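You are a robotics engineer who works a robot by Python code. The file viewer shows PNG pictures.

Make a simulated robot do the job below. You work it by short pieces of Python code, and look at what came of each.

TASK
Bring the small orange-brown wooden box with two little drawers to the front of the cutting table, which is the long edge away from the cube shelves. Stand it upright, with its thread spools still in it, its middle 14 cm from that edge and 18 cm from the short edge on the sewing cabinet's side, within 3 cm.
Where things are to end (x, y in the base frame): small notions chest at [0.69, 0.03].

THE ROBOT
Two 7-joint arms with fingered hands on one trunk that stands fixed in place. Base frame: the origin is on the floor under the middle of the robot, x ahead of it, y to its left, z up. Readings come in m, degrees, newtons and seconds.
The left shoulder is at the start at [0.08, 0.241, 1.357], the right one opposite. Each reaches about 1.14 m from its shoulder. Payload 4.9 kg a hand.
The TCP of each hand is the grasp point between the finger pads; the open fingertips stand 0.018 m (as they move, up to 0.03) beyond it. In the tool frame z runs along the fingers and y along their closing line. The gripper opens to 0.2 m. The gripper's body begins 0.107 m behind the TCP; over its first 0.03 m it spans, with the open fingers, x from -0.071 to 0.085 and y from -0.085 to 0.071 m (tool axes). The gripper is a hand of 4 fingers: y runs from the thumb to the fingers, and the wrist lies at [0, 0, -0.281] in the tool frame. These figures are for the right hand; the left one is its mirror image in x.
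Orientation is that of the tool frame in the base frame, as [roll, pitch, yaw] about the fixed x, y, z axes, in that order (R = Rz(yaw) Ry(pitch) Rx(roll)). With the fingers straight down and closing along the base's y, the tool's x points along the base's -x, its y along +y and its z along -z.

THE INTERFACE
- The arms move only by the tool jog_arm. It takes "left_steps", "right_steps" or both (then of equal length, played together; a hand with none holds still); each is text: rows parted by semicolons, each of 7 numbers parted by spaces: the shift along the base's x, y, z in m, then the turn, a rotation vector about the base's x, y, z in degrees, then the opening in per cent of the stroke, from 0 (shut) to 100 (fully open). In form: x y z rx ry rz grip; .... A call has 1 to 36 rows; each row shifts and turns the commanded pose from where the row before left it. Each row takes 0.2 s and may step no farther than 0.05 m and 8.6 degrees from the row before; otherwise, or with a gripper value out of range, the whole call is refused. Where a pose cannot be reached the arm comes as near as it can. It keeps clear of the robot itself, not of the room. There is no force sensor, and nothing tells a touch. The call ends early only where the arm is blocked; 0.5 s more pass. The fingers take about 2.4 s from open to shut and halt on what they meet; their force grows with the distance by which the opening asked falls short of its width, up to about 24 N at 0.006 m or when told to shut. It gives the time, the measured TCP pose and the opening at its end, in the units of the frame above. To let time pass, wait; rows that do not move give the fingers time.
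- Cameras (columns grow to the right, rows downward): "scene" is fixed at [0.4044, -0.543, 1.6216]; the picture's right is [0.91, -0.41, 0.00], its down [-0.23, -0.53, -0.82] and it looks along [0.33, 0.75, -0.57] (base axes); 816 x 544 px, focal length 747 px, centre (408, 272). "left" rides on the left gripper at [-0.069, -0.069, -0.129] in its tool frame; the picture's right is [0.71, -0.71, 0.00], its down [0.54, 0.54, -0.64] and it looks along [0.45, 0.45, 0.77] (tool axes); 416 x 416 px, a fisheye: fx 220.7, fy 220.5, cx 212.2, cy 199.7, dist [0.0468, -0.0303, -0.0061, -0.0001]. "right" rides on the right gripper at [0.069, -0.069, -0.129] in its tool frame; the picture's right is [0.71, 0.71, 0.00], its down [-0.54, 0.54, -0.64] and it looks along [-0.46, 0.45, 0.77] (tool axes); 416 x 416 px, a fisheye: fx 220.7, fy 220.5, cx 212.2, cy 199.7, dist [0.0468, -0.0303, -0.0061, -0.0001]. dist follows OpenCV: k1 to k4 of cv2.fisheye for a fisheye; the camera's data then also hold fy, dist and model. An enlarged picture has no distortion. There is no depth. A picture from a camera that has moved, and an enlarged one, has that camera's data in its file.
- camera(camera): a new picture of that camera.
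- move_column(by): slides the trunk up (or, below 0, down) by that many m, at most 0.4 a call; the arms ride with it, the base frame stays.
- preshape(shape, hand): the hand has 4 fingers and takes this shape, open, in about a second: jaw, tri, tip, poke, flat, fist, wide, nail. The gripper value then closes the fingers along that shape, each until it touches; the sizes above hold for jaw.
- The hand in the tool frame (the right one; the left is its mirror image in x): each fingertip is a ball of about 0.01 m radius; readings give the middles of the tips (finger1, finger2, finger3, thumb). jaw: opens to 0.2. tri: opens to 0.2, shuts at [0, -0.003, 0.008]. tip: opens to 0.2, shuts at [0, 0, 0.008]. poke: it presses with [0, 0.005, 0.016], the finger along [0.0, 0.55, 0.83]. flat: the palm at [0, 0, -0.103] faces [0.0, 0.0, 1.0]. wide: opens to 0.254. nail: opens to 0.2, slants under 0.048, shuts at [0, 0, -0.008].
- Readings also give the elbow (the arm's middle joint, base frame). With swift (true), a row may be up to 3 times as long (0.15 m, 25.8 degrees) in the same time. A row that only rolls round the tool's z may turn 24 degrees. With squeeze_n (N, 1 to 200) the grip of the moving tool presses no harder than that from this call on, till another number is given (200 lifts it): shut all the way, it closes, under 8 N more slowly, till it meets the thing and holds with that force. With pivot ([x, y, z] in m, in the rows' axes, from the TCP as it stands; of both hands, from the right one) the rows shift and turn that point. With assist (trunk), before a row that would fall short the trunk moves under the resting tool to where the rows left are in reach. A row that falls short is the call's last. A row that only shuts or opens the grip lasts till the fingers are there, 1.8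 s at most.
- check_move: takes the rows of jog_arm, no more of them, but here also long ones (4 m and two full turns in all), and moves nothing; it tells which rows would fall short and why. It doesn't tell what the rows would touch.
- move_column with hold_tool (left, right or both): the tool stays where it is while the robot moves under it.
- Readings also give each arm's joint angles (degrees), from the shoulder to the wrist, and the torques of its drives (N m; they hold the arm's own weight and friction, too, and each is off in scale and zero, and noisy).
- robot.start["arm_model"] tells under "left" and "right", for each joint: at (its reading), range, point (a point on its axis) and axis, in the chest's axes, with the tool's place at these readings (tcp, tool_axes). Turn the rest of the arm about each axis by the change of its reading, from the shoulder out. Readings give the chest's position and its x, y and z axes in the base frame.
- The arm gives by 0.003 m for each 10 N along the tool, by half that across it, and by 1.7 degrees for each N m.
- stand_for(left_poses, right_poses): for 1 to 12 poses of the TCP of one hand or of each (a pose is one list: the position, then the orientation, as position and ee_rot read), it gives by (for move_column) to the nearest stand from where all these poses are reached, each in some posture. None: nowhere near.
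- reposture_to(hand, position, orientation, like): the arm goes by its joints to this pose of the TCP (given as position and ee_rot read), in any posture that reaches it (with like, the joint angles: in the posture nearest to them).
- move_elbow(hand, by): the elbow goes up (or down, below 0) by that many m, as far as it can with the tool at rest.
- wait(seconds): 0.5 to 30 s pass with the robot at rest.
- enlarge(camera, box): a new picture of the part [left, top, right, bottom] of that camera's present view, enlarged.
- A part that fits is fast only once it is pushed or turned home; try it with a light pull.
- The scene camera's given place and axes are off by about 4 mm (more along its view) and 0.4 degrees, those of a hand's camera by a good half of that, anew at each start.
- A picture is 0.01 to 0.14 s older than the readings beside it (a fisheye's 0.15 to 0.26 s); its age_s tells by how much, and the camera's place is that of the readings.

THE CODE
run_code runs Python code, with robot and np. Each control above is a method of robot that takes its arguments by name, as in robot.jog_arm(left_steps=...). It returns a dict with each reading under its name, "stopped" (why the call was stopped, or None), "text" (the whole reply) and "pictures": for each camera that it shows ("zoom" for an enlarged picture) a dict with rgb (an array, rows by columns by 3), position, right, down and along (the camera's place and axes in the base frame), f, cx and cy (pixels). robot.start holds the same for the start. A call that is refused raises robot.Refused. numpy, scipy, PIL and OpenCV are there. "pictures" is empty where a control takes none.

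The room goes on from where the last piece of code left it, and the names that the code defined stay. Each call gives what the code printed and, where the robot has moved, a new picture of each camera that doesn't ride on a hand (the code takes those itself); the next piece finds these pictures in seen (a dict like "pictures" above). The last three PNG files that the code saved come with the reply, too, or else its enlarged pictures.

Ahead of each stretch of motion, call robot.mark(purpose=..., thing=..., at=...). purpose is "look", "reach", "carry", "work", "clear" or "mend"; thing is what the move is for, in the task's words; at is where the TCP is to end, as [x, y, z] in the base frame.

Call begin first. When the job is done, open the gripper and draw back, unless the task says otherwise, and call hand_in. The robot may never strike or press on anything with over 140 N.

Request:
begin()

```text
The code runs in /workdir/runs/start0.
clock: 0.0
left_position: [0.7341, 0.3468, 1.215]
left_ee_rot: [180.0, -0.1, 179.8]
left_grip_width: 0.2
left_shape: jaw
left_fingertips: [[-0.1107, 0.0005, 0.0083], [-0.0005, 0.1095, 0.0087], [0.1103, -0.0001, 0.0081], [-0.0006, -0.11, 0.0074]]
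left_joint angles: [-29.0, 83.7, 64.2, 89.2, -82.4, -115.5, 33.0]
left_joint torques: [7.35, 33.9, -13.18, -1.36, 0.09, 0.0, -0.23]
left_elbow: [0.4861, 0.0554, 1.3267]
right_position: [0.7542, -0.3055, 1.1355]
right_ee_rot: [180.0, -0.1, -179.9]
right_grip_width: 0.1999
right_shape: jaw
right_fingertips: [[0.1089, -0.0002, 0.0077], [0.0002, 0.1085, 0.0083], [-0.1092, 0.0003, 0.0078], [0.0004, -0.1101, 0.008]]
right_joint angles: [42.4, 74.3, -62.8, 88.8, 71.7, -115.6, -51.7]
right_joint torques: [1.22, 36.62, 12.32, 5.77, 0.2, -0.31, -0.52]
right_elbow: [0.4236, -0.5078, 1.2535]
trunk travel left (down, up): [-0.375, 0.465]
chest position: [0.0074, -0.003, 1.357]
chest axes: [[1.0, -0.0002, -0.0056], [0.0002, 1.0, 0.0013], [0.0056, -0.0013, 1.0]]
at 0 s; pictures: scene
```

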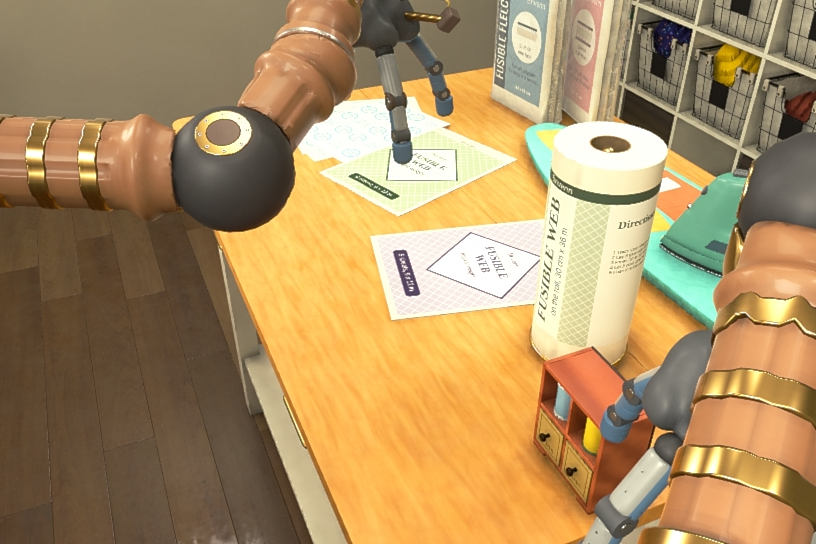

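```python
from PIL import Image
import json
def save(p,name,scale=1):
    im=Image.fromarray(p['rgb'])
    if scale!=1: im=im.resize((int(im.width*scale),int(im.height*scale)),Image.LANCZOS)
    im.save(name)
print({k:v for k,v in robot.start.items() if k not in('pictures','text')})
P={}
for c in ['scene','left','right']:
    r=robot.camera(camera=c)
    p=r['pictures'][c]; P[c]=p
    print(c,{k:v for k,v in p.items() if k!='rgb'})
save(P['left'],'l0.png',2);save(P['right'],'r0.png',2)
z=robot.enlarge(camera='scene',box=[490,320,700,544])
save(z['pictures']['zoom'],'z0.png')
print({k:v for k,v in z['pictures']['zoom'].items() if k!='rgb'}, z['pictures']['zoom']['rgb'].shape)
```

```text
{'stopped': None, 'clock': 0.0, 'left_position': [0.7341, 0.3468, 1.215], 'left_ee_rot': [180.0, -0.1, 179.8], 'left_grip_width': 0.2, 'left_shape': 'jaw', 'left_fingertips': [[-0.1107, 0.0005, 0.0083], [-0.0005, 0.1095, 0.0087], [0.1103, -0.0001, 0.0081], [-0.0006, -0.11, 0.0074]], 'left_joint angles': [-29.0, 83.7, 64.2, 89.2, -82.4, -115.5, 33.0], 'left_joint torques': [7.35, 33.9, -13.18, -1.36, 0.09, 0.0, -0.23], 'left_elbow': [0.4861, 0.0554, 1.3267], 'right_position': [0.7542, -0.3055, 1.1355], 'right_ee_rot': [180.0, -0.1, -179.9], 'right_grip_width': 0.1999, 'right_shape': 'jaw', 'right_fingertips': [[0.1089, -0.0002, 0.0077], [0.0002, 0.1085, 0.0083], [-0.1092, 0.0003, 0.0078], [0.0004, -0.1101, 0.008]], 'right_joint angles': [42.4, 74.3, -62.8, 88.8, 71.7, -115.6, -51.7], 'right_joint torques': [1.22, 36.62, 12.32, 5.77, 0.2, -0.31, -0.52], 'right_elbow': [0.4236, -0.5078, 1.2535], 'trunk travel left (down, up)': [-0.375, 0.465], 'chest position': [0.0074, -0.003, 1.357], 'chest axes': [[1.0, -0.0002, -0.0056], [0.0002, 1.0, 0.0013], [0.0056, -0.0013, 1.0]], 'arm_model': {'left':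 {'at': [-29.03, 83.66, 64.18, 89.25, -82.37, -115.46, 32.97], 'range': [[-107.0, 107.0], [-66.0, 124.0], [-147.0, 147.0], [2.0, 147.0], [-164.0, 164.0], [-115.0, 115.0], [-172.0, 172.0]], 'point': [[0.0717, 0.2428, 0.1106], [0.0723, 0.2427, 0.0003], [0.189, 0.1779, -0.0138], [0.481, 0.0585, -0.0287], [0.5811, 0.1383, 0.024], [0.7181, 0.351, 0.1456], [0.7188, 0.3509, 0.0756]], 'axis': [[-0.0056, 0.0013, 1.0], [-0.4853, -0.8744, -0.0016], [-0.8696, 0.4825, 0.1049], [-0.1295, -0.428, 0.8945], [-0.4878, -0.7579, -0.4332], [0.8384, -0.5449, 0.0092], [-0.0097, 0.0019, 1.0]], 'slides': [False, False, False, False, False, False, False], 'tcp': [0.7208, 0.3505, -0.1351], 'tool_axes': [[-1.0, 0.0008, -0.0097], [0.0008, 1.0, -0.0019], [0.0097, -0.0019, -1.0]]}, 'right': {'at': [42.42, 74.26, -62.8, 88.85, 71.66, -115.56, -51.66], 'range': [[-107.0, 107.0], [-66.0, 124.0], [-147.0, 147.0], [2.0, 147.0], [-164.0, 164.0], [-115.0, 115.0], [-172.0, 172.0]], 'point': [[0.0717, -0.2391, 0.1112], [0.0723, -0.2392, 0.0009], [0.1679, -0.3264, -0.0349], [0.4193, -0.506, -0.1], [0.5411, -0.4593, -0.0535], [0.7385, -0.3021, 0.0693], [0.7392, -0.3022, -0.0007]], 'axis': [[0.0056, -0.0013, -1.0], [-0.6746, -0.7382, -0.0029], [0.712, -0.6496, -0.2665], [-0.1351, -0.4992, 0.8559], [0.7032, 0.5602, 0.4377], [0.6201, -0.7845, 0.0079], [0.0103, -0.0019, -0.9999]], 'slides': [False, False, False, False, False, False, False], 'tcp': [0.7414, -0.3026, -0.2114], 'tool_axes': [[-0.9999, 0.0003, -0.0103], [0.0004, 1.0, -0.0019], [0.0103, -0.0019, -0.9999]]}}}
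scene {'position': array([ 0.4044, -0.543 ,  1.6216]), 'right': array([ 0.9138, -0.4061,  0.    ]), 'down': array([-0.2334, -0.5252, -0.8183]), 'along': array([ 0.3323,  0.7478, -0.5748]), 'f': 747.3, 'cx': 408.0, 'cy': 272.0, 'age_s': 0.055}
left {'position': array([0.8039, 0.2772, 1.344 ]), 'right': array([-0.7079, -0.7063,  0.0008]), 'down': array([-0.5398,  0.5419,  0.6441]), 'along': array([-0.4553,  0.4556, -0.7649]), 'f': 220.7, 'cx': 212.2, 'cy': 199.7, 'fy': 220.5, 'dist': array([ 0.0468, -0.0303, -0.0061, -0.0001]), 'model': 'fisheye', 'age_s': 0.175}
right {'position': array([ 0.6841, -0.3748,  1.2654]), 'right': array([-7.068e-01,  7.074e-01,  6.000e-04]), 'down': array([0.5417, 0.5407, 0.6435]), 'along': array([ 0.4549,  0.4551, -0.7654]), 'f': 220.7, 'cx': 212.2, 'cy': 199.7, 'fy': 220.5, 'dist': array([ 0.0468, -0.0303, -0.0061, -0.0001]), 'model': 'fisheye', 'age_s': 0.207}
{'position': array([ 0.4044, -0.543 ,  1.6216]), 'right': array([ 0.9138, -0.4061,  0.    ]), 'down': array([-0.2334, -0.5252, -0.8183]), 'along': array([ 0.3323,  0.7478, -0.5748]), 'f': 1814.9, 'cx': -46.1, 'cy': -116.6, 'age_s': 0.055} (544, 816, 3)
at 0 s; pictures: l0.png, r0.png, z0.png
```

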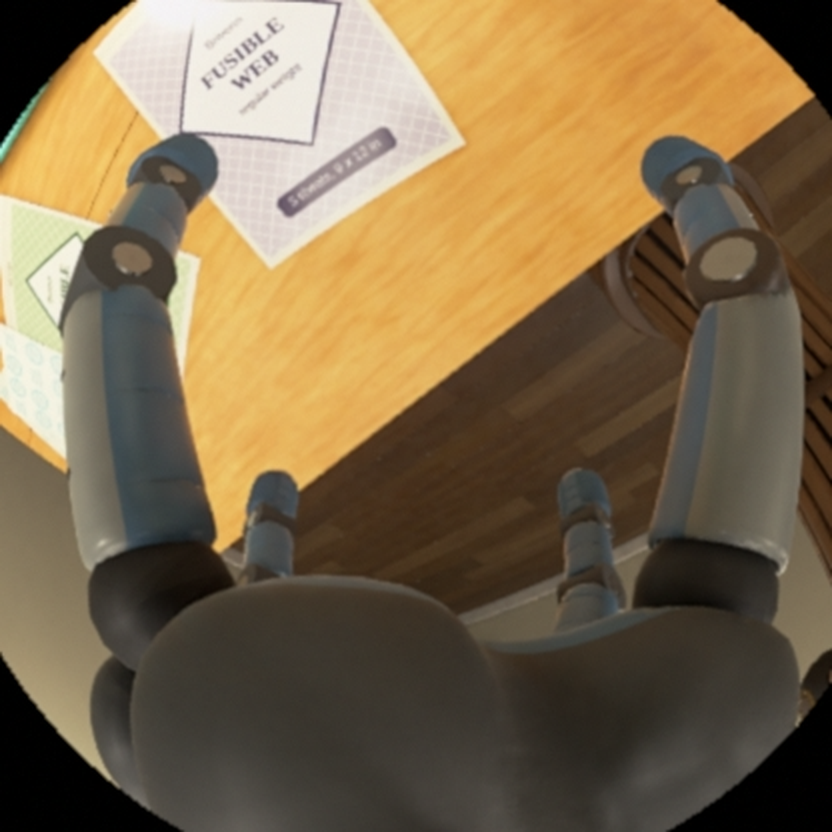

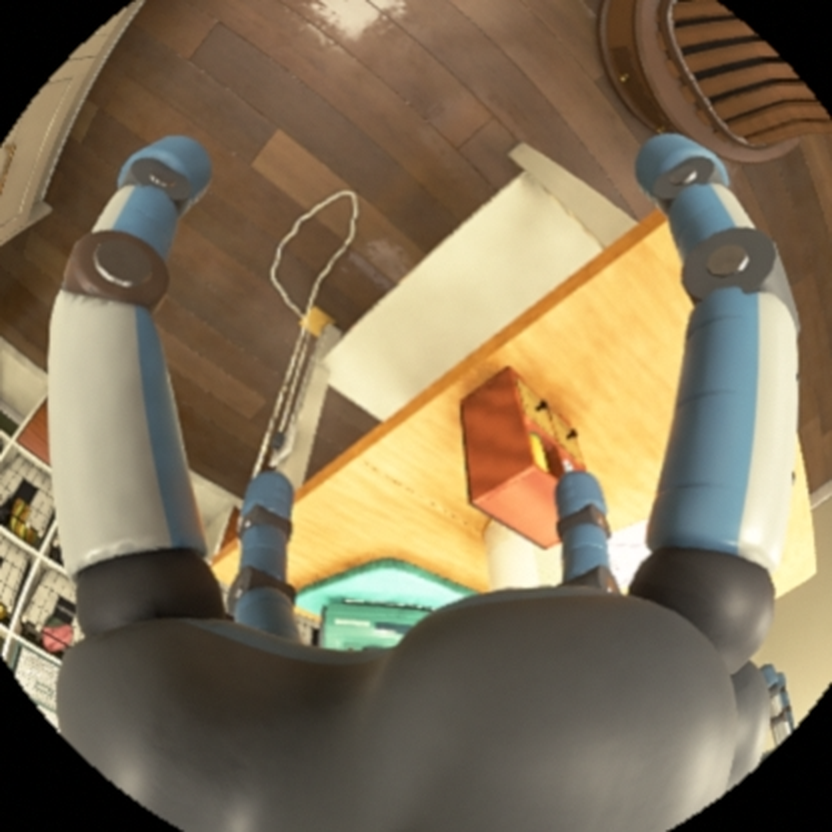

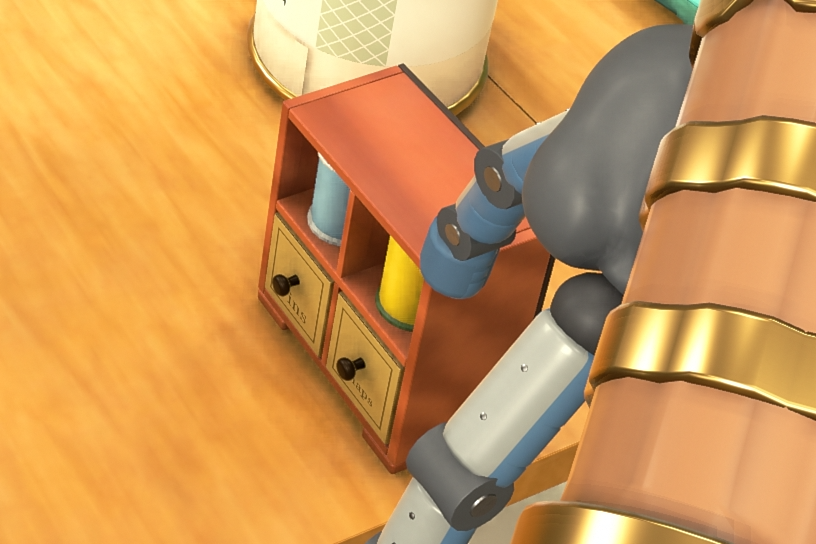

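```python
Z={}
z=robot.enlarge(camera='right',box=[210,165,320,290]); Z['r']=z['pictures']['zoom']; save(Z['r'],'z1.png')
print({k:v for k,v in Z['r'].items() if k!='rgb'}, Z['r']['rgb'].shape)
z=robot.enlarge(camera='scene',box=[490,320,700,544]); Z['s']=z['pictures']['zoom']
z=robot.enlarge(camera='scene',box=[420,100,816,400]); Z['s2']=z['pictures']['zoom']; save(Z['s2'],'z2.png')
print({k:v for k,v in Z['s2'].items() if k!='rgb'})
save(P['scene'],'s0.png',2)
```

```text
{'position': array([ 0.6841, -0.3748,  1.2654]), 'right': array([-7.068e-01,  7.074e-01,  6.000e-04]), 'down': array([0.5417, 0.5407, 0.6435]), 'along': array([ 0.4549,  0.4551, -0.7654]), 'f': 651.9, 'cx': 29.4, 'cy': 111.1, 'age_s': 0.207} (416, 416, 3)
{'position': array([ 0.4044, -0.543 ,  1.6216]), 'right': array([ 0.9138, -0.4061,  0.    ]), 'down': array([-0.2334, -0.5252, -0.8183]), 'along': array([ 0.3323,  0.7478, -0.5748]), 'f': 1355.1, 'cx': 76.2, 'cy': 311.9, 'age_s': 0.055}
at 0 s; pictures: z1.png, z2.png, s0.png
```

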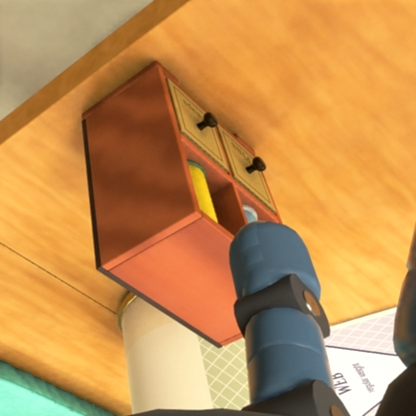

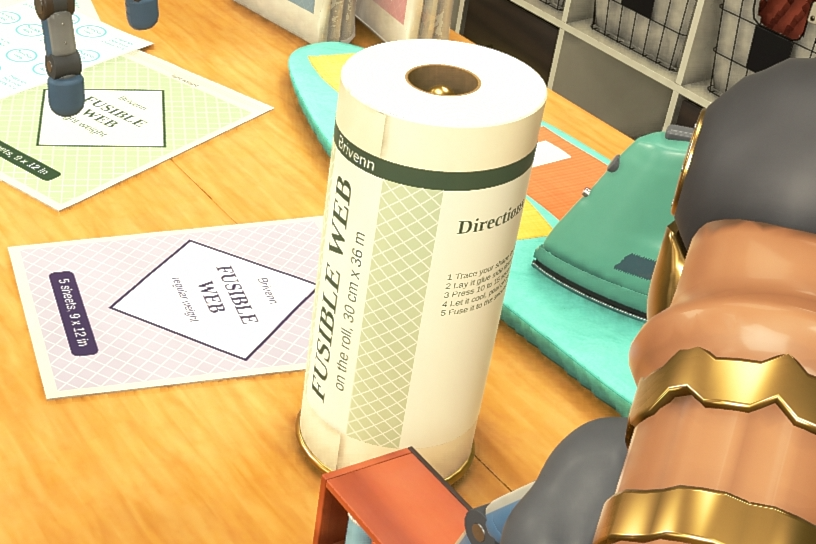

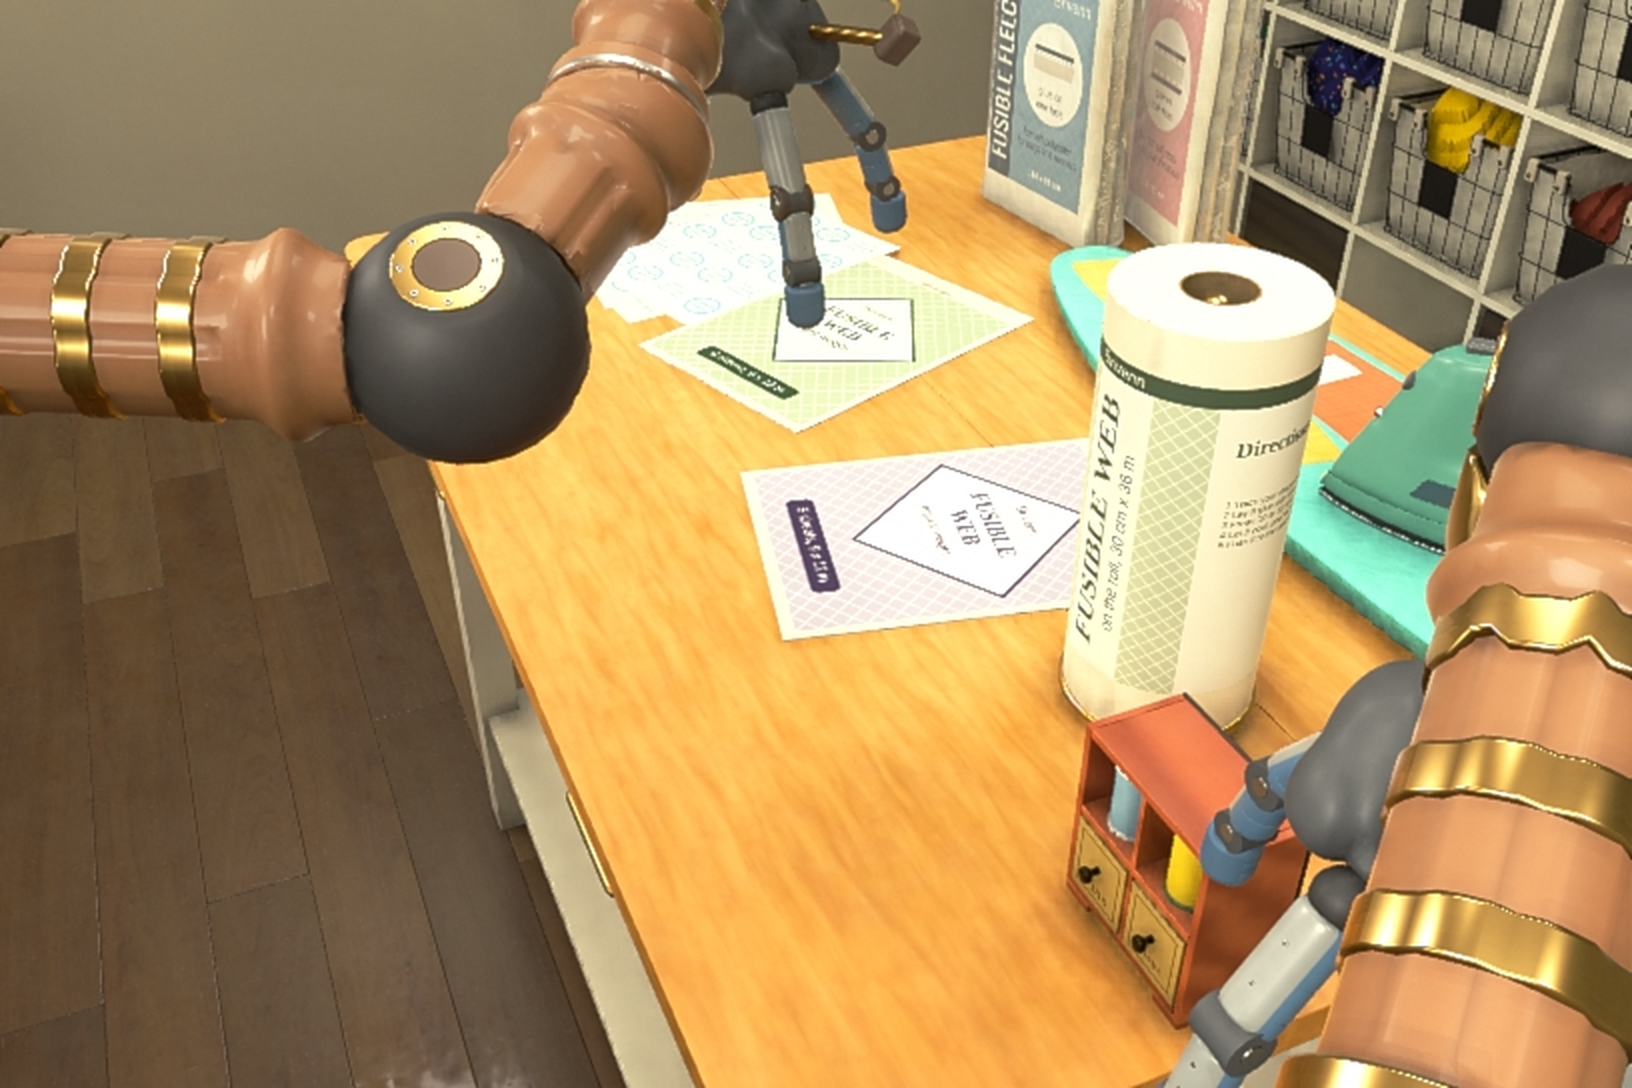

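```python
import cv2
def ray(p,u,v):
    if p.get('model')=='fisheye':
        K=np.array([[p['f'],0,p['cx']],[0,p['fy'],p['cy']],[0,0,1.]])
        xy=cv2.fisheye.undistortPoints(np.array([[[u,v]]],float),K,np.array(p['dist'],float).reshape(4,1))[0,0]
    else: xy=((u-p['cx'])/p['f'],(v-p['cy'])/p['f'])
    d=np.array(p['along'])+xy[0]*np.array(p['right'])+xy[1]*np.array(p['down'])
    return np.array(p['position']),d/np.linalg.norm(d)
def tri(*obs):
    A=np.zeros((3,3));b=np.zeros(3);rs=[ray(*o) for o in obs]
    for o,d in rs:
        M=np.eye(3)-np.outer(d,d);A+=M;b+=M@o
    X=np.linalg.solve(A,b)
    return X.round(4),[round(float(np.linalg.norm(np.cross(X-o,d))),4) for o,d in rs]
def onz(p,u,v,z):
    o,d=ray(p,u,v);return (o+d*(z-o[2])/d[2]).round(4)
def proj(p,X):
    X=np.array(X,float)-p['position'];c=np.array([X@p['right'],X@p['down'],X@p['along']])
    if p.get('model')=='fisheye':
        r=np.hypot(c[0],c[1]);th=np.arctan2(r,c[2]);k=p['dist']
        td=th*(1+k[0]*th**2+k[1]*th**4+k[2]*th**6+k[3]*th**8)
        return np.array([p['cx']+p['f']*td*c[0]/r,p['cy']+p['fy']*td*c[1]/r])
    return np.array([p['cx']+p['f']*c[0]/c[2],p['cy']+p['f']*c[1]/c[2]])
s,r=Z['s'],Z['r']
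print('knob near',tri((s,345,369),(r,211,119)))
print('knob far',tri((s,281,285),(r,259,164)))
print('front bottom near',tri((s,394,472),(r,157,61)))
print('back top far',tri((s,403,64),(r,220,347)))
# paper corners
print('paper',tri((P['scene'],391.5,319.5),(P['left'],232.5,72)))
print('paper',tri((P['scene'],371,236),(P['left'],135.5,133.5)))
```

```text
knob near (array([ 0.7885, -0.1153,  0.9677]), [0.0005, 0.0005])
knob far (array([ 0.7898, -0.0595,  0.9659]), [0.0009, 0.0009])
front bottom near (array([ 0.7955, -0.1511,  0.9348]), [0.0003, 0.0003])
back top far (array([ 0.8663, -0.0272,  1.0512]), [0.0026, 0.0026])
paper (array([0.7411, 0.2874, 0.9045]), [0.0043, 0.0043])
paper (array([0.7987, 0.5178, 0.9086]), [0.0047, 0.0047])
at 0 s; pictures: none, as the robot has not moved
```

```python
for z in [0.89,0.90,0.91,0.92,0.93]:
    print(z,'scene front edge',onz(P['scene'],217,232,z),onz(P['scene'],348,543,z))
    print('   left front edge',onz(P['left'],150,243,z),onz(P['left'],325,104,z),onz(P['left'],405,50,z))
    print('   right short edge',onz(P['right'],150,253,z),onz(P['right'],330,110,z),onz(r,0,144,z),onz(r,190,0,z), ' scene',onz(s,560,455,z))
z=robot.enlarge(camera='scene',box=[520,420,640,520]); Z['s3']=z['pictures']['zoom']; save(Z['s3'],'z1.png')
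z=robot.enlarge(camera='right',box=[220,172,290,242]); Z['r2']=z['pictures']['zoom']; save(Z['r2'],'z2.png',2)
z=robot.enlarge(camera='left',box=[110,40,250,180]); Z['l2']=z['pictures']['zoom']; save(Z['l2'],'z3.png',2)
for k in ['s3','r2','l2']: print({k:v for k,v in Z[k].items() if k!='rgb'})
```

```text
0.89 scene front edge [0.5577 0.669  0.89  ] [ 0.5507 -0.0478  0.89  ]
   left front edge [0.5473 0.8299 0.89  ] [0.5523 0.1787 0.89  ] [ 0.5378 -0.1087  0.89  ]
   right short edge [ 1.1811 -0.1362  0.89  ] [ 0.6003 -0.1507  0.89  ] [ 0.9474 -0.1441  0.89  ] [ 0.765  -0.1443  0.89  ]  scene [ 0.9    -0.1504  0.89  ]
0.9 scene front edge [0.5556 0.6525 0.9   ] [ 0.5487 -0.0546  0.9   ]
   left front edge [0.5529 0.8177 0.9   ] [0.5579 0.1809 0.9   ] [ 0.5437 -0.1002  0.9   ]
   right short edge [ 1.1678 -0.1426  0.9   ] [ 0.6025 -0.1567  0.9   ] [ 0.9404 -0.1502  0.9   ] [ 0.7628 -0.1504  0.9   ]  scene [ 0.8932 -0.1558  0.9   ]
0.91 scene front edge [0.5535 0.6359 0.91  ] [ 0.5467 -0.0613  0.91  ]
   left front edge [0.5586 0.8055 0.91  ] [0.5634 0.1831 0.91  ] [ 0.5496 -0.0917  0.91  ]
   right short edge [ 1.1546 -0.1489  0.91  ] [ 0.6047 -0.1626  0.91  ] [ 0.9334 -0.1564  0.91  ] [ 0.7607 -0.1566  0.91  ]  scene [ 0.8864 -0.1611  0.91  ]
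0.92 scene front edge [0.5514 0.6193 0.92  ] [ 0.5447 -0.0681  0.92  ]
   left front edge [0.5642 0.7933 0.92  ] [0.569  0.1852 0.92  ] [ 0.5554 -0.0832  0.92  ]
   right short edge [ 1.1413 -0.1553  0.92  ] [ 0.607  -0.1686  0.92  ] [ 0.9264 -0.1625  0.92  ] [ 0.7585 -0.1627  0.92  ]  scene [ 0.8797 -0.1665  0.92  ]
0.93 scene front edge [0.5493 0.6028 0.93  ] [ 0.5427 -0.0749  0.93  ]
   left front edge [0.5699 0.7812 0.93  ] [0.5745 0.1874 0.93  ] [ 0.5613 -0.0747  0.93  ]
   right short edge [ 1.1281 -0.1616  0.93  ] [ 0.6092 -0.1746  0.93  ] [ 0.9194 -0.1687  0.93  ] [ 0.7563 -0.1689  0.93  ]  scene [ 0.8729 -0.1719  0.93  ]
{'position': array([ 0.4044, -0.543 ,  1.6216]), 'right': array([ 0.9138, -0.4061,  0.    ]), 'down': array([-0.2334, -0.5252, -0.8183]), 'along': array([ 0.3323,  0.7478, -0.5748]), 'f': 4065.4, 'cx': -527.7, 'cy': -805.1, 'age_s': 0.055}
{'position': array([ 0.6841, -0.3748,  1.2654]), 'right': array([-7.068e-01,  7.074e-01,  6.000e-04]), 'down': array([0.5417, 0.5407, 0.6435]), 'along': array([ 0.4549,  0.4551, -0.7654]), 'f': 1243.6, 'cx': -44.4, 'cy': 163.9, 'age_s': 0.207}
{'position': array([0.8039, 0.2772, 1.344 ]), 'right': array([-0.7079, -0.7063,  0.0008]), 'down': array([-0.5398,  0.5419,  0.6441]), 'along': array([-0.4553,  0.4556, -0.7649]), 'f': 482.6, 'cx': 304.8, 'cy': 459.4, 'age_s': 0.175}
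at 0 s; pictures: z1.png, z2.png, z3.png
```

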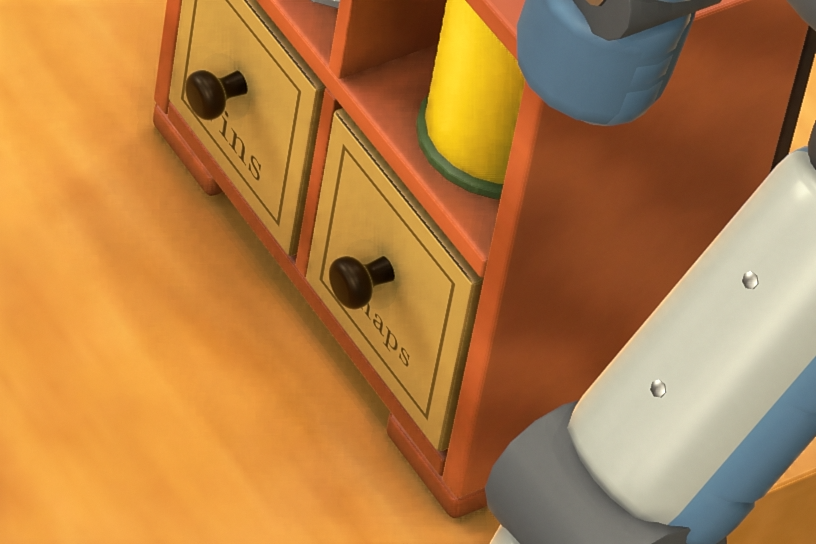

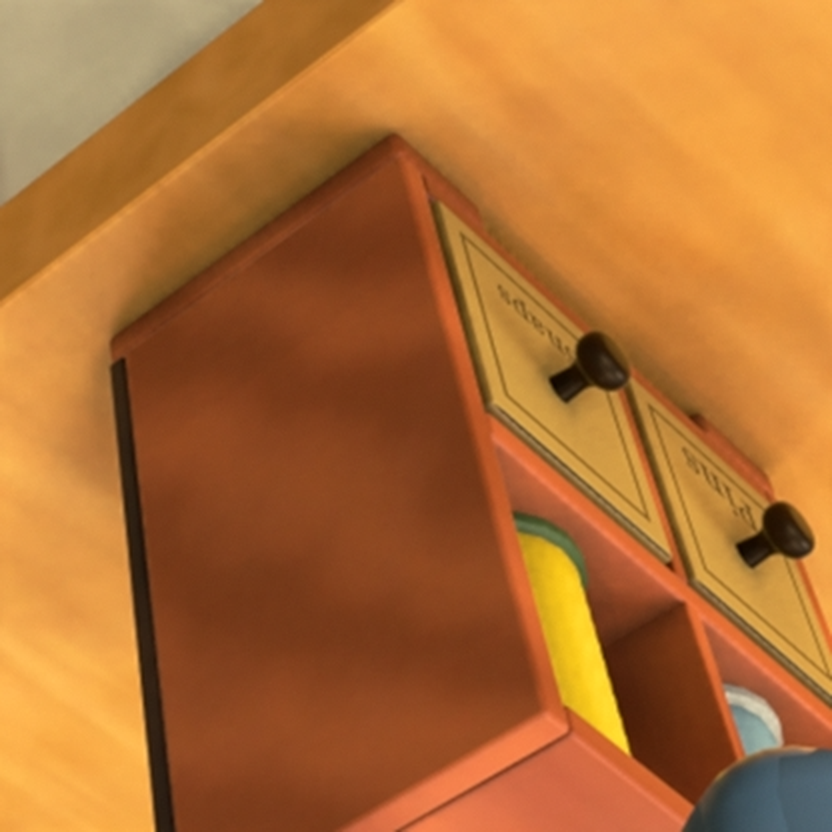

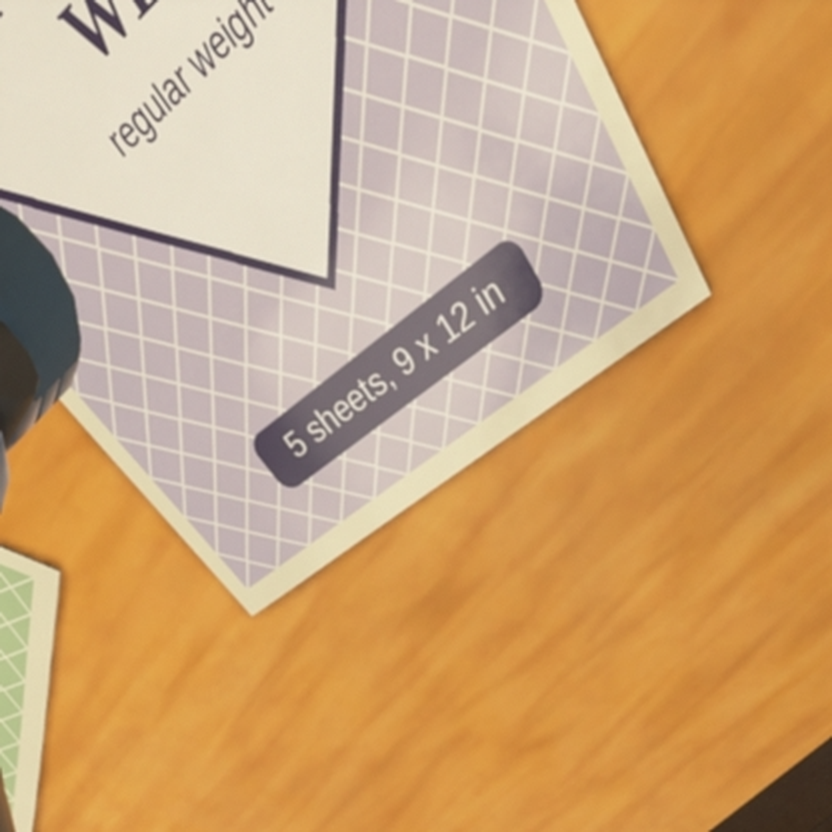

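```python
l2=Z['l2'];r2=Z['r2'];s3=Z['s3'];s2=Z['s2']
print('paper',tri((s2,47,398),(l2,355,147)),tri((s2,9,247),(l2,126,307.5)),tri((s2,110,307),(l2,167,144)))
for z in [0.895,0.90,0.905,0.91]:
  print(z,'right: front near',onz(r2,197.5,66,z),'back near',onz(r2,55,171,z),'front far',onz(r2,385,237,z))
  print('  scene: front near',onz(s3,455,518,z),'front far',onz(s3,153,124,z))
from scipy.optimize import least_squares
def corner(q,a,b,c,z0=0.90):
    cx,cy,yaw,D,W,H=q
    R=np.array([[np.cos(yaw),-np.sin(yaw)],[np.sin(yaw),np.cos(yaw)]])
    xy=np.array([cx,cy])+R@np.array([a*D/2,b*W/2])
    return np.array([xy[0],xy[1],z0+c*H])
obsR=[(r2,(-1,-1,0),197.5,66),(r2,(1,-1,0),55,171),(r2,(-1,1,0),385,237),(r,(-1,-1,1),198,211),(r,(1,-1,1),97,268),(r,(1,1,1),220,347)]
obsS=[(s3,(-1,-1,0),455,518),(s3,(-1,1,0),153,124),(s,(-1,1,1),283,102),(s,(1,1,1),403,64)]
for name,obs in [('R',obsR),('S',obsS),('both',obsR+obsS)]:
    f=lambda q:np.concatenate([(proj(p,corner(q,*c))-[u,v])/p['f']*np.linalg.norm(corner(q,*c)-p['position']) for p,c,u,v in obs])
    o=least_squares(f,[0.84,-0.07,0,0.07,0.12,0.13]);print(name,o.x.round(4),np.degrees(o.x[2]),np.abs(o.fun).max())
# roll
print('roll base',onz(s2,298,435,0.90),onz(s2,473,458,0.90),onz(s,250,40,0.9),onz(s,489,65,0.9))
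for z in [1.19,1.2,1.21,1.22]: print(z,onz(s2,443,79,z),onz(s2,341,75,z),onz(s2,547,90,z))
```

```text
paper (array([0.7412, 0.2867, 0.9051]), [0.0045, 0.0045]) (array([0.7982, 0.5197, 0.9077]), [0.0058, 0.0058]) (array([0.8457, 0.3868, 0.9049]), [0.0056, 0.0056])
0.895 right: front near [ 0.8088 -0.1251  0.895 ] back near [ 0.8793 -0.1245  0.895 ] front far [ 0.8077 -0.0025  0.895 ]
  scene: front near [ 0.8167 -0.1295  0.895 ] front far [ 0.8164 -0.0091  0.895 ]
0.9 right: front near [ 0.8072 -0.1284  0.9   ] back near [ 0.8767 -0.1279  0.9   ] front far [ 0.806  -0.0075  0.9   ]
  scene: front near [ 0.8138 -0.1323  0.9   ] front far [ 0.8136 -0.0128  0.9   ]
0.905 right: front near [ 0.8055 -0.1318  0.905 ] back near [ 0.8741 -0.1312  0.905 ] front far [ 0.8044 -0.0125  0.905 ]
  scene: front near [ 0.811  -0.1352  0.905 ] front far [ 0.8107 -0.0164  0.905 ]
0.91 right: front near [ 0.8038 -0.1352  0.91  ] back near [ 0.8714 -0.1346  0.91  ] front far [ 0.8027 -0.0176  0.91  ]
  scene: front near [ 0.8081 -0.138   0.91  ] front far [ 0.8079 -0.0201  0.91  ]
R [ 0.841  -0.0674  0.0072  0.0695  0.121   0.1368] 0.4100060050598395 0.0010549908356131063
S [ 0.8478 -0.0722  0.0046  0.0686  0.1199  0.1363] 0.26580013340375475 0.0005814443937593814
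both [ 0.8424 -0.0711 -0.0053  0.0663  0.1176  0.1388] -0.30571887474520004 0.006050994558488523
roll base [0.9165 0.1614 0.9   ] [1.0299 0.0798 0.9   ] [0.9201 0.1683 0.9   ] [1.0399 0.0894 0.9   ]
1.19 [1.0205 0.1808 1.19  ] [0.9559 0.217  1.19  ] [1.078  0.1353 1.19  ]
1.2 [1.0062 0.1641 1.2   ] [0.9431 0.1994 1.2   ] [1.0624 0.1195 1.2   ]
1.21 [0.992  0.1473 1.21  ] [0.9303 0.1818 1.21  ] [1.0468 0.1038 1.21  ]
1.22 [0.9777 0.1305 1.22  ] [0.9176 0.1642 1.22  ] [1.0312 0.0881 1.22  ]
at 0 s; pictures: none, as the robot has not moved
```

```python
from scipy.spatial.transform import Rotation as Rot
def rows_from(pts,grips,rots=None):
    pts=np.array(pts,float);d=np.diff(pts,axis=0)
    if rots is None: rots=np.zeros_like(d)
    return '; '.join(' '.join(f'{x:.5f}' for x in [*a,*b])+f' {g:.1f}' for a,b,g in zip(d,rots,grips))
def ease(n):
    t=np.linspace(0,1,n+1);return 0.5-0.5*np.cos(np.pi*t)
def bez(ctrl,ts):
    ctrl=np.array(ctrl,float);out=[]
    for t in ts:
        c=ctrl.copy()
        while len(c)>1:c=(1-t)*c[:-1]+t*c[1:]
        out.append(c[0])
    return np.array(out)
def show(r):
    for k in ['stopped','clock','right_position','right_ee_rot','right_grip_width','right_fingertips','right_joint angles','right_joint torques','right_elbow','left_position','left_elbow','chest position']:
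        print(k,r.get(k))
p0=np.array(robot.start['right_position'])
way=[p0,[0.843,-0.069,1.095],[0.843,-0.069,1.03],[0.843,-0.069,1.06],[0.69,0.03,1.06],[0.69,0.03,1.03],[0.69,0.03,1.12]]
print(robot.check_move(right_steps=rows_from(way,[82]*6))['text'])
# spool places
print('yellow base front rim',onz(s3,425,150,0.972),onz(s3,495,195,0.972))
```

```text
every row is in reach
right fingertips at the last pose, as now bent (base frame): [[0.58, 0.031, 1.114], [0.689, 0.14, 1.114], [0.798, 0.031, 1.114], [0.689, -0.079, 1.114]]
yellow base front rim [ 0.8207 -0.0948  0.972 ] [ 0.8269 -0.1107  0.972 ]
at 0 s; pictures: scene
```

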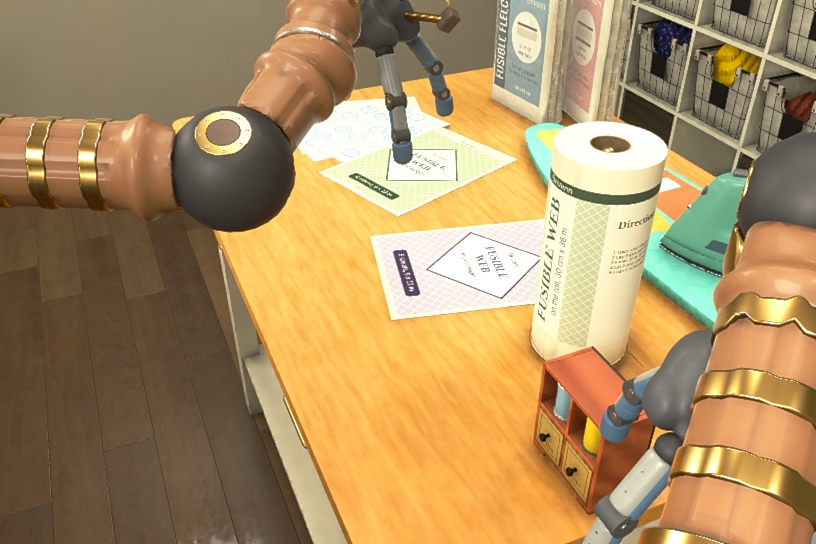

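```python
robot.mark(purpose='reach',thing='small wooden box with two drawers',at=[0.843,-0.069,1.03])
pre=np.array([0.842,-0.068,1.092])
pts=bez([p0,[0.81,-0.15,1.135],pre],ease(10))
R1=robot.jog_arm(right_steps=rows_from(pts,np.linspace(98,80,10)))
show(R1)
c=robot.camera(camera='right');P['r1']=c['pictures']['right'];save(P['r1'],'r1.png',2)
print({k:v for k,v in P['r1'].items() if k!='rgb'})
uv=proj(P['r1'],[0.842,-0.068,1.0]);print(uv)
z=robot.enlarge(camera='right',box=[int(uv[0]-100),int(uv[1]-100),int(uv[0]+100),int(uv[1]+100)]);Z['r3']=z['pictures']['zoom'];save(Z['r3'],'z1.png',2)
```

```text
stopped None
clock 3.1
right_position [0.84, -0.0669, 1.0946]
right_ee_rot [180.0, -0.1, -179.9]
right_grip_width 0.1574
right_fingertips [[0.0895, -0.0002, 0.0083], [-0.0005, 0.0899, 0.008], [-0.0888, -0.0007, 0.008], [0.0001, -0.0901, 0.008]]
right_joint angles [17.3, 86.8, -81.1, 64.1, 83.0, -96.4, -43.8]
right_joint torques [2.32, 41.64, 12.95, 4.12, 0.04, -0.28, -0.55]
right_elbow [0.5173, -0.3352, 1.338]
left_position [0.7331, 0.3487, 1.2149]
left_elbow [0.4918, 0.0569, 1.3247]
chest position [0.0079, -0.0001, 1.3562]
{'position': array([ 0.7714, -0.1369,  1.2234]), 'right': array([-0.7081,  0.7061,  0.0015]), 'down': array([0.5417, 0.5419, 0.6426]), 'along': array([ 0.4529,  0.4558, -0.7662]), 'f': 220.7, 'cx': 212.2, 'cy': 199.7, 'fy': 220.5, 'dist': array([ 0.0468, -0.0303, -0.0061, -0.0001]), 'model': 'fisheye', 'age_s': 0.207}
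[210.65899854 137.28100847]
at 3 s; pictures: scene, r1.png, z1.png
```

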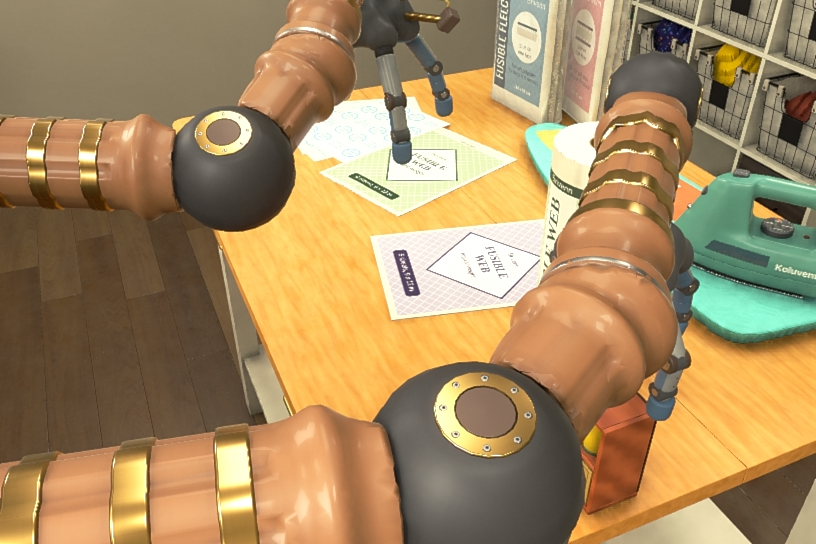

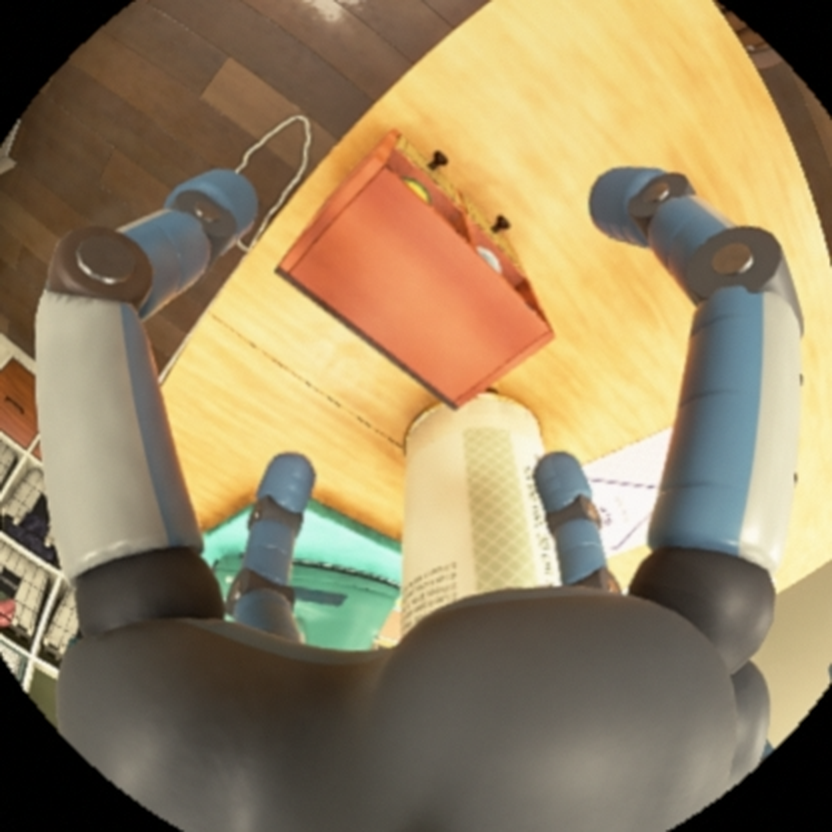

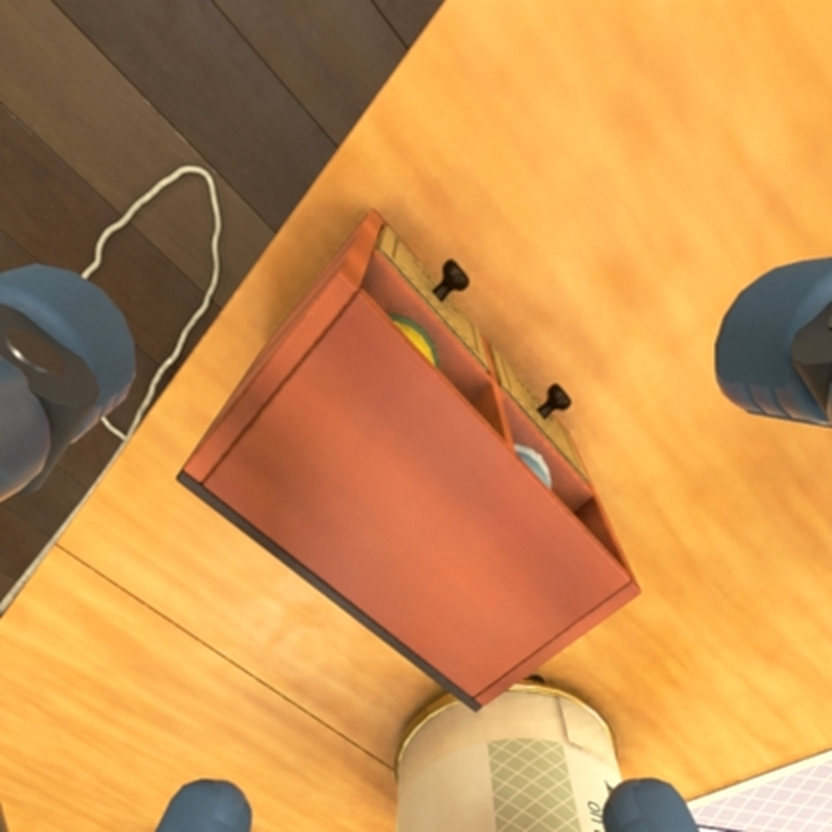

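```python
r3=Z['r3']
obs3=[(r3,(-1,-1,1),349/2,281/2),(r3,(1,-1,1),176/2,478/2),(r3,(1,1,1),477/2,712/2),(r3,(-1,1,1),641/2,592/2),(r3,(-1,-1,0),375/2,208/2)]
def fit(obs,z0=None):
    def f(q):
        zz=q[6] if z0 is None else z0
        return np.concatenate([(proj(p,corner(q[:6],*c,z0=zz))-[u,v])/p['f']*np.linalg.norm(corner(q[:6],*c,z0=zz)-p['position']) for p,c,u,v in obs])
    o=least_squares(f,[0.84,-0.07,0,0.07,0.12,0.13,0.9]);print(o.x.round(4),round(np.degrees(o.x[2]),2),np.abs(o.fun).max().round(4));return o.x
fit(obs3,0.90);fit(obs3+obsR,0.90);q=fit(obs3+obsR)
for p,c,u,v in obs3[:4]: print(c,onz(p,u,v,1.037))
print('divider top',onz(r3,512/2,447/2,1.036))
print('table edge',onz(r3,445/2,0,0.9),onz(r3,130/2,437/2,0.9))
print('knobs',tri((r3,455/2,272/2),(r2,602/2,361/2)),tri((r3,559/2,396/2),(r2,788/2,530/2)))
```

```text
[ 0.839  -0.0699  0.0014  0.0681  0.1193  0.1414  0.9   ] 0.08 0.0015
[ 0.8404 -0.0683  0.0028  0.0696  0.1216  0.1375  0.9   ] 0.16 0.0014
[ 0.8401 -0.0689  0.0029  0.0693  0.1211  0.1364  0.9018] 0.16 0.0016
(-1, -1, 1) [ 0.8057 -0.1278  1.037 ]
(1, -1, 1) [ 0.8759 -0.1304  1.037 ]
(1, 1, 1) [ 0.8752 -0.0068  1.037 ]
(-1, 1, 1) [ 0.8053 -0.0077  1.037 ]
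divider top [ 0.8043 -0.0707  1.036 ]
table edge [ 0.7471 -0.152   0.9   ] [ 0.9506 -0.1514  0.9   ]
knobs (array([ 0.7945, -0.1   ,  0.9499]), [0.0004, 0.0004]) (array([ 0.7947, -0.0423,  0.9488]), [0.0004, 0.0004])
at 3 s; pictures: none, as the robot has not moved
```

```python
cur=np.array(R1['right_position']);g=np.array([0.8402,-0.0693,1.023])
pts=bez([cur,[g[0],g[1],1.07],g],ease(6))
R2=robot.jog_arm(right_steps=rows_from(pts,np.linspace(80,75,6)))
show(R2)
c=robot.camera(camera='right');P['r2']=c['pictures']['right'];save(P['r2'],'r1.png',2)
if R2['stopped'] is None and np.linalg.norm(np.array(R2['right_position'])-g)<0.004:
    R3=robot.jog_arm(right_steps='0 0 0 0 0 0 31',squeeze_n=18)
    show(R3)
    c=robot.camera(camera='right');P['r3']=c['pictures']['right'];save(P['r3'],'r2.png',2)
    z=robot.enlarge(camera='right',box=[130,70,300,240]);Z['r4']=z['pictures']['zoom'];save(Z['r4'],'z1.png',2)
```

```text
stopped None
clock 4.7
right_position [0.8399, -0.0686, 1.0217]
right_ee_rot [180.0, -0.2, -179.9]
right_grip_width 0.1476
right_fingertips [[0.0838, -0.0011, 0.0091], [0.0003, 0.085, 0.0091], [-0.0837, -0.0004, 0.0097], [-0.0001, -0.0848, 0.0086]]
right_joint angles [17.6, 81.8, -83.5, 63.9, 79.7, -92.0, -44.3]
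right_joint torques [2.08, 41.78, 13.28, 4.39, 0.09, -0.18, -0.38]
right_elbow [0.5156, -0.3376, 1.3001]
left_position [0.7332, 0.3487, 1.2147]
left_elbow [0.4871, 0.0565, 1.3278]
chest position [0.0075, -0.0016, 1.3582]
stopped None
clock 6.2
right_position [0.8413, -0.0681, 1.0219]
right_ee_rot [180.0, -0.1, -179.9]
right_grip_width 0.1043
right_fingertips [[0.0455, -0.0002, 0.0065], [-0.0002, 0.0687, 0.0072], [-0.0456, 0.0007, 0.0075], [0.0008, -0.0689, 0.0074]]
right_joint angles [17.5, 81.9, -83.5, 63.8, 79.7, -92.0, -44.4]
right_joint torques [2.37, 40.13, 12.5, 4.17, 0.13, -0.39, -0.53]
right_elbow [0.5162, -0.3375, 1.2973]
left_position [0.7331, 0.3489, 1.2148]
left_elbow [0.4871, 0.0565, 1.3278]
chest position [0.0074, -0.0014, 1.3582]
at 6 s; pictures: scene, r1.png, r2.png, z1.png
```

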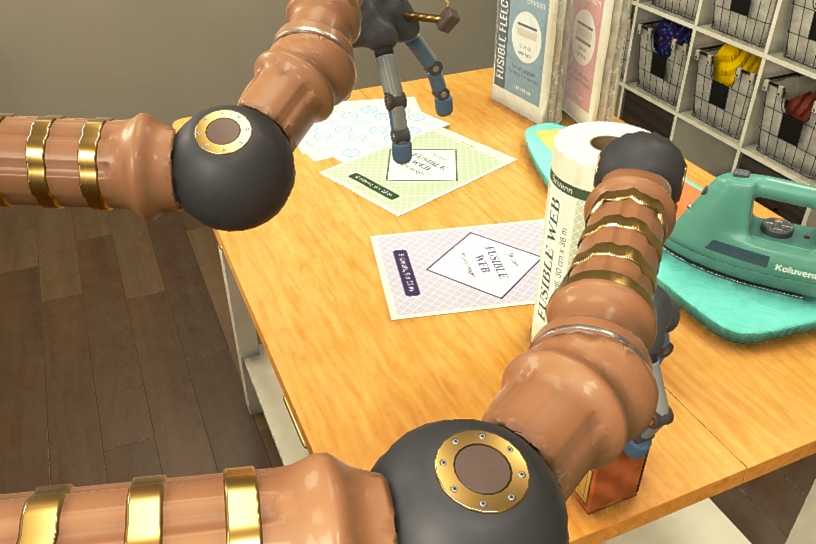

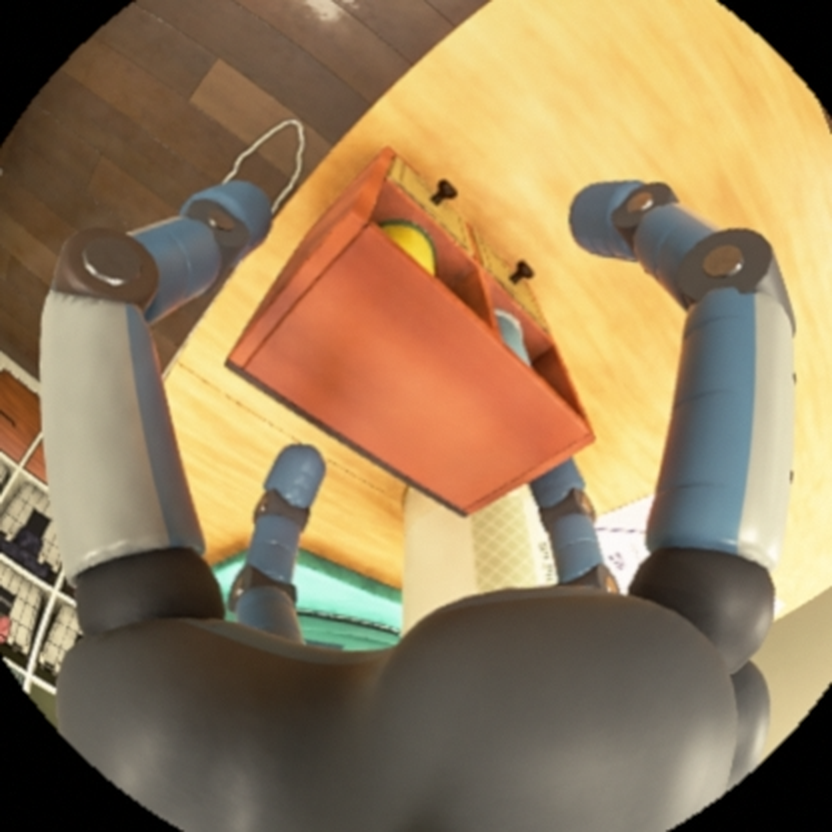

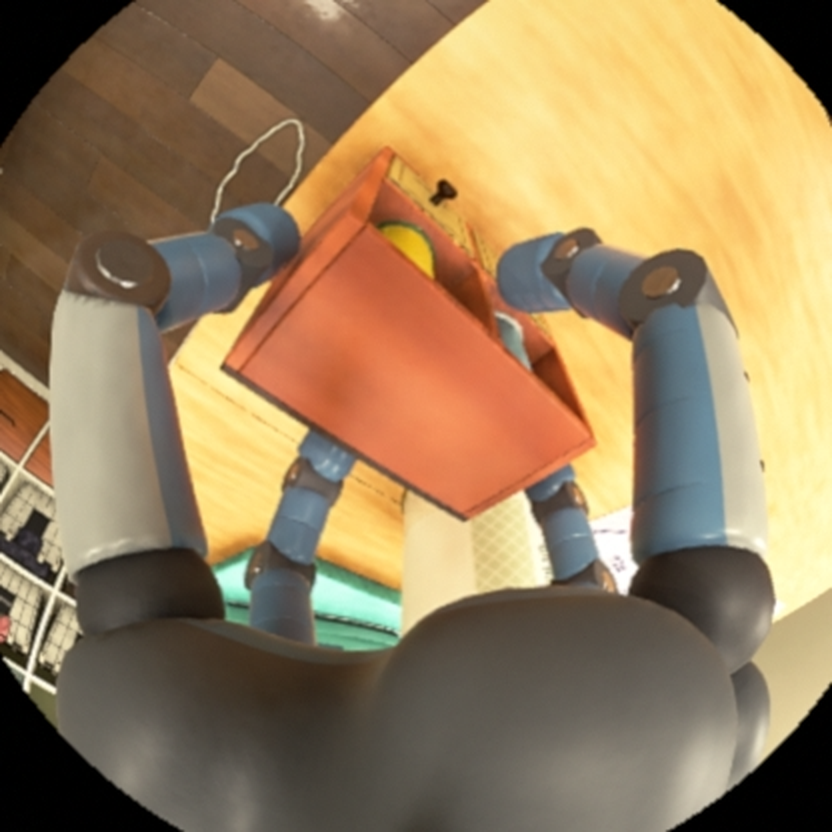

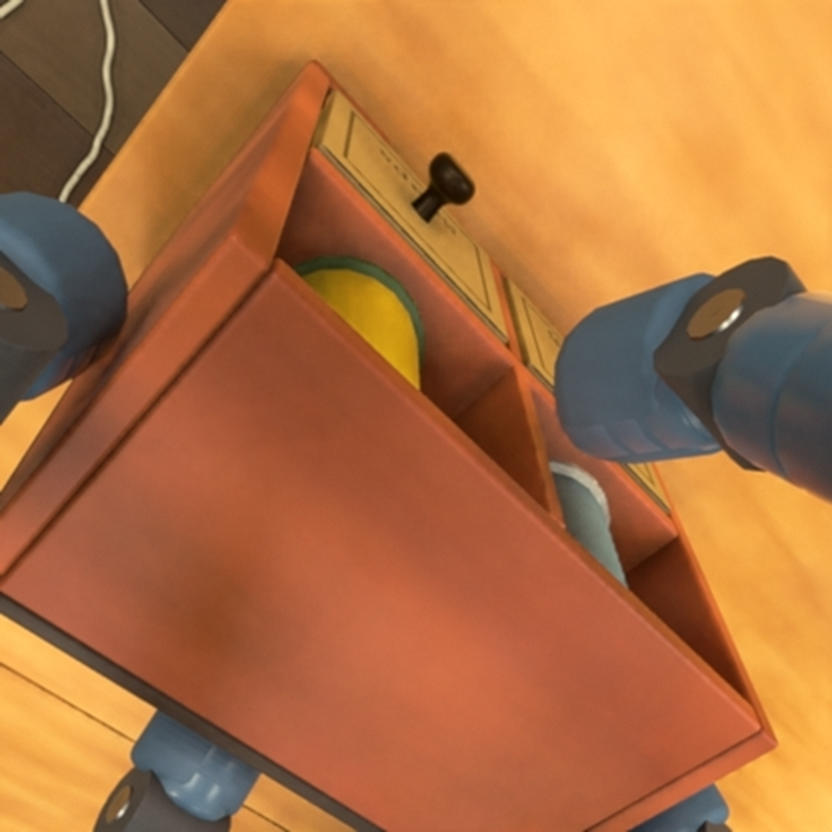

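```python
c=robot.camera(camera='right');show(c)
z=robot.enlarge(camera='right',box=[105,60,315,270]);Z['r4']=z['pictures']['zoom'];save(Z['r4'],'z1.png',2)
print({k:v for k,v in Z['r4'].items() if k!='rgb'})
```

```text
stopped None
clock None
right_position None
right_ee_rot None
right_grip_width None
right_fingertips None
right_joint angles None
right_joint torques None
right_elbow None
left_position None
left_elbow None
chest position None
{'position': array([ 0.7698, -0.1391,  1.1523]), 'right': array([-0.708 ,  0.7062,  0.0009]), 'down': array([0.5416, 0.5421, 0.6425]), 'along': array([ 0.4533,  0.4553, -0.7663]), 'f': 350.1, 'cx': 213.0, 'cy': 284.7, 'age_s': 0.199}
at 6 s; pictures: z1.png
```

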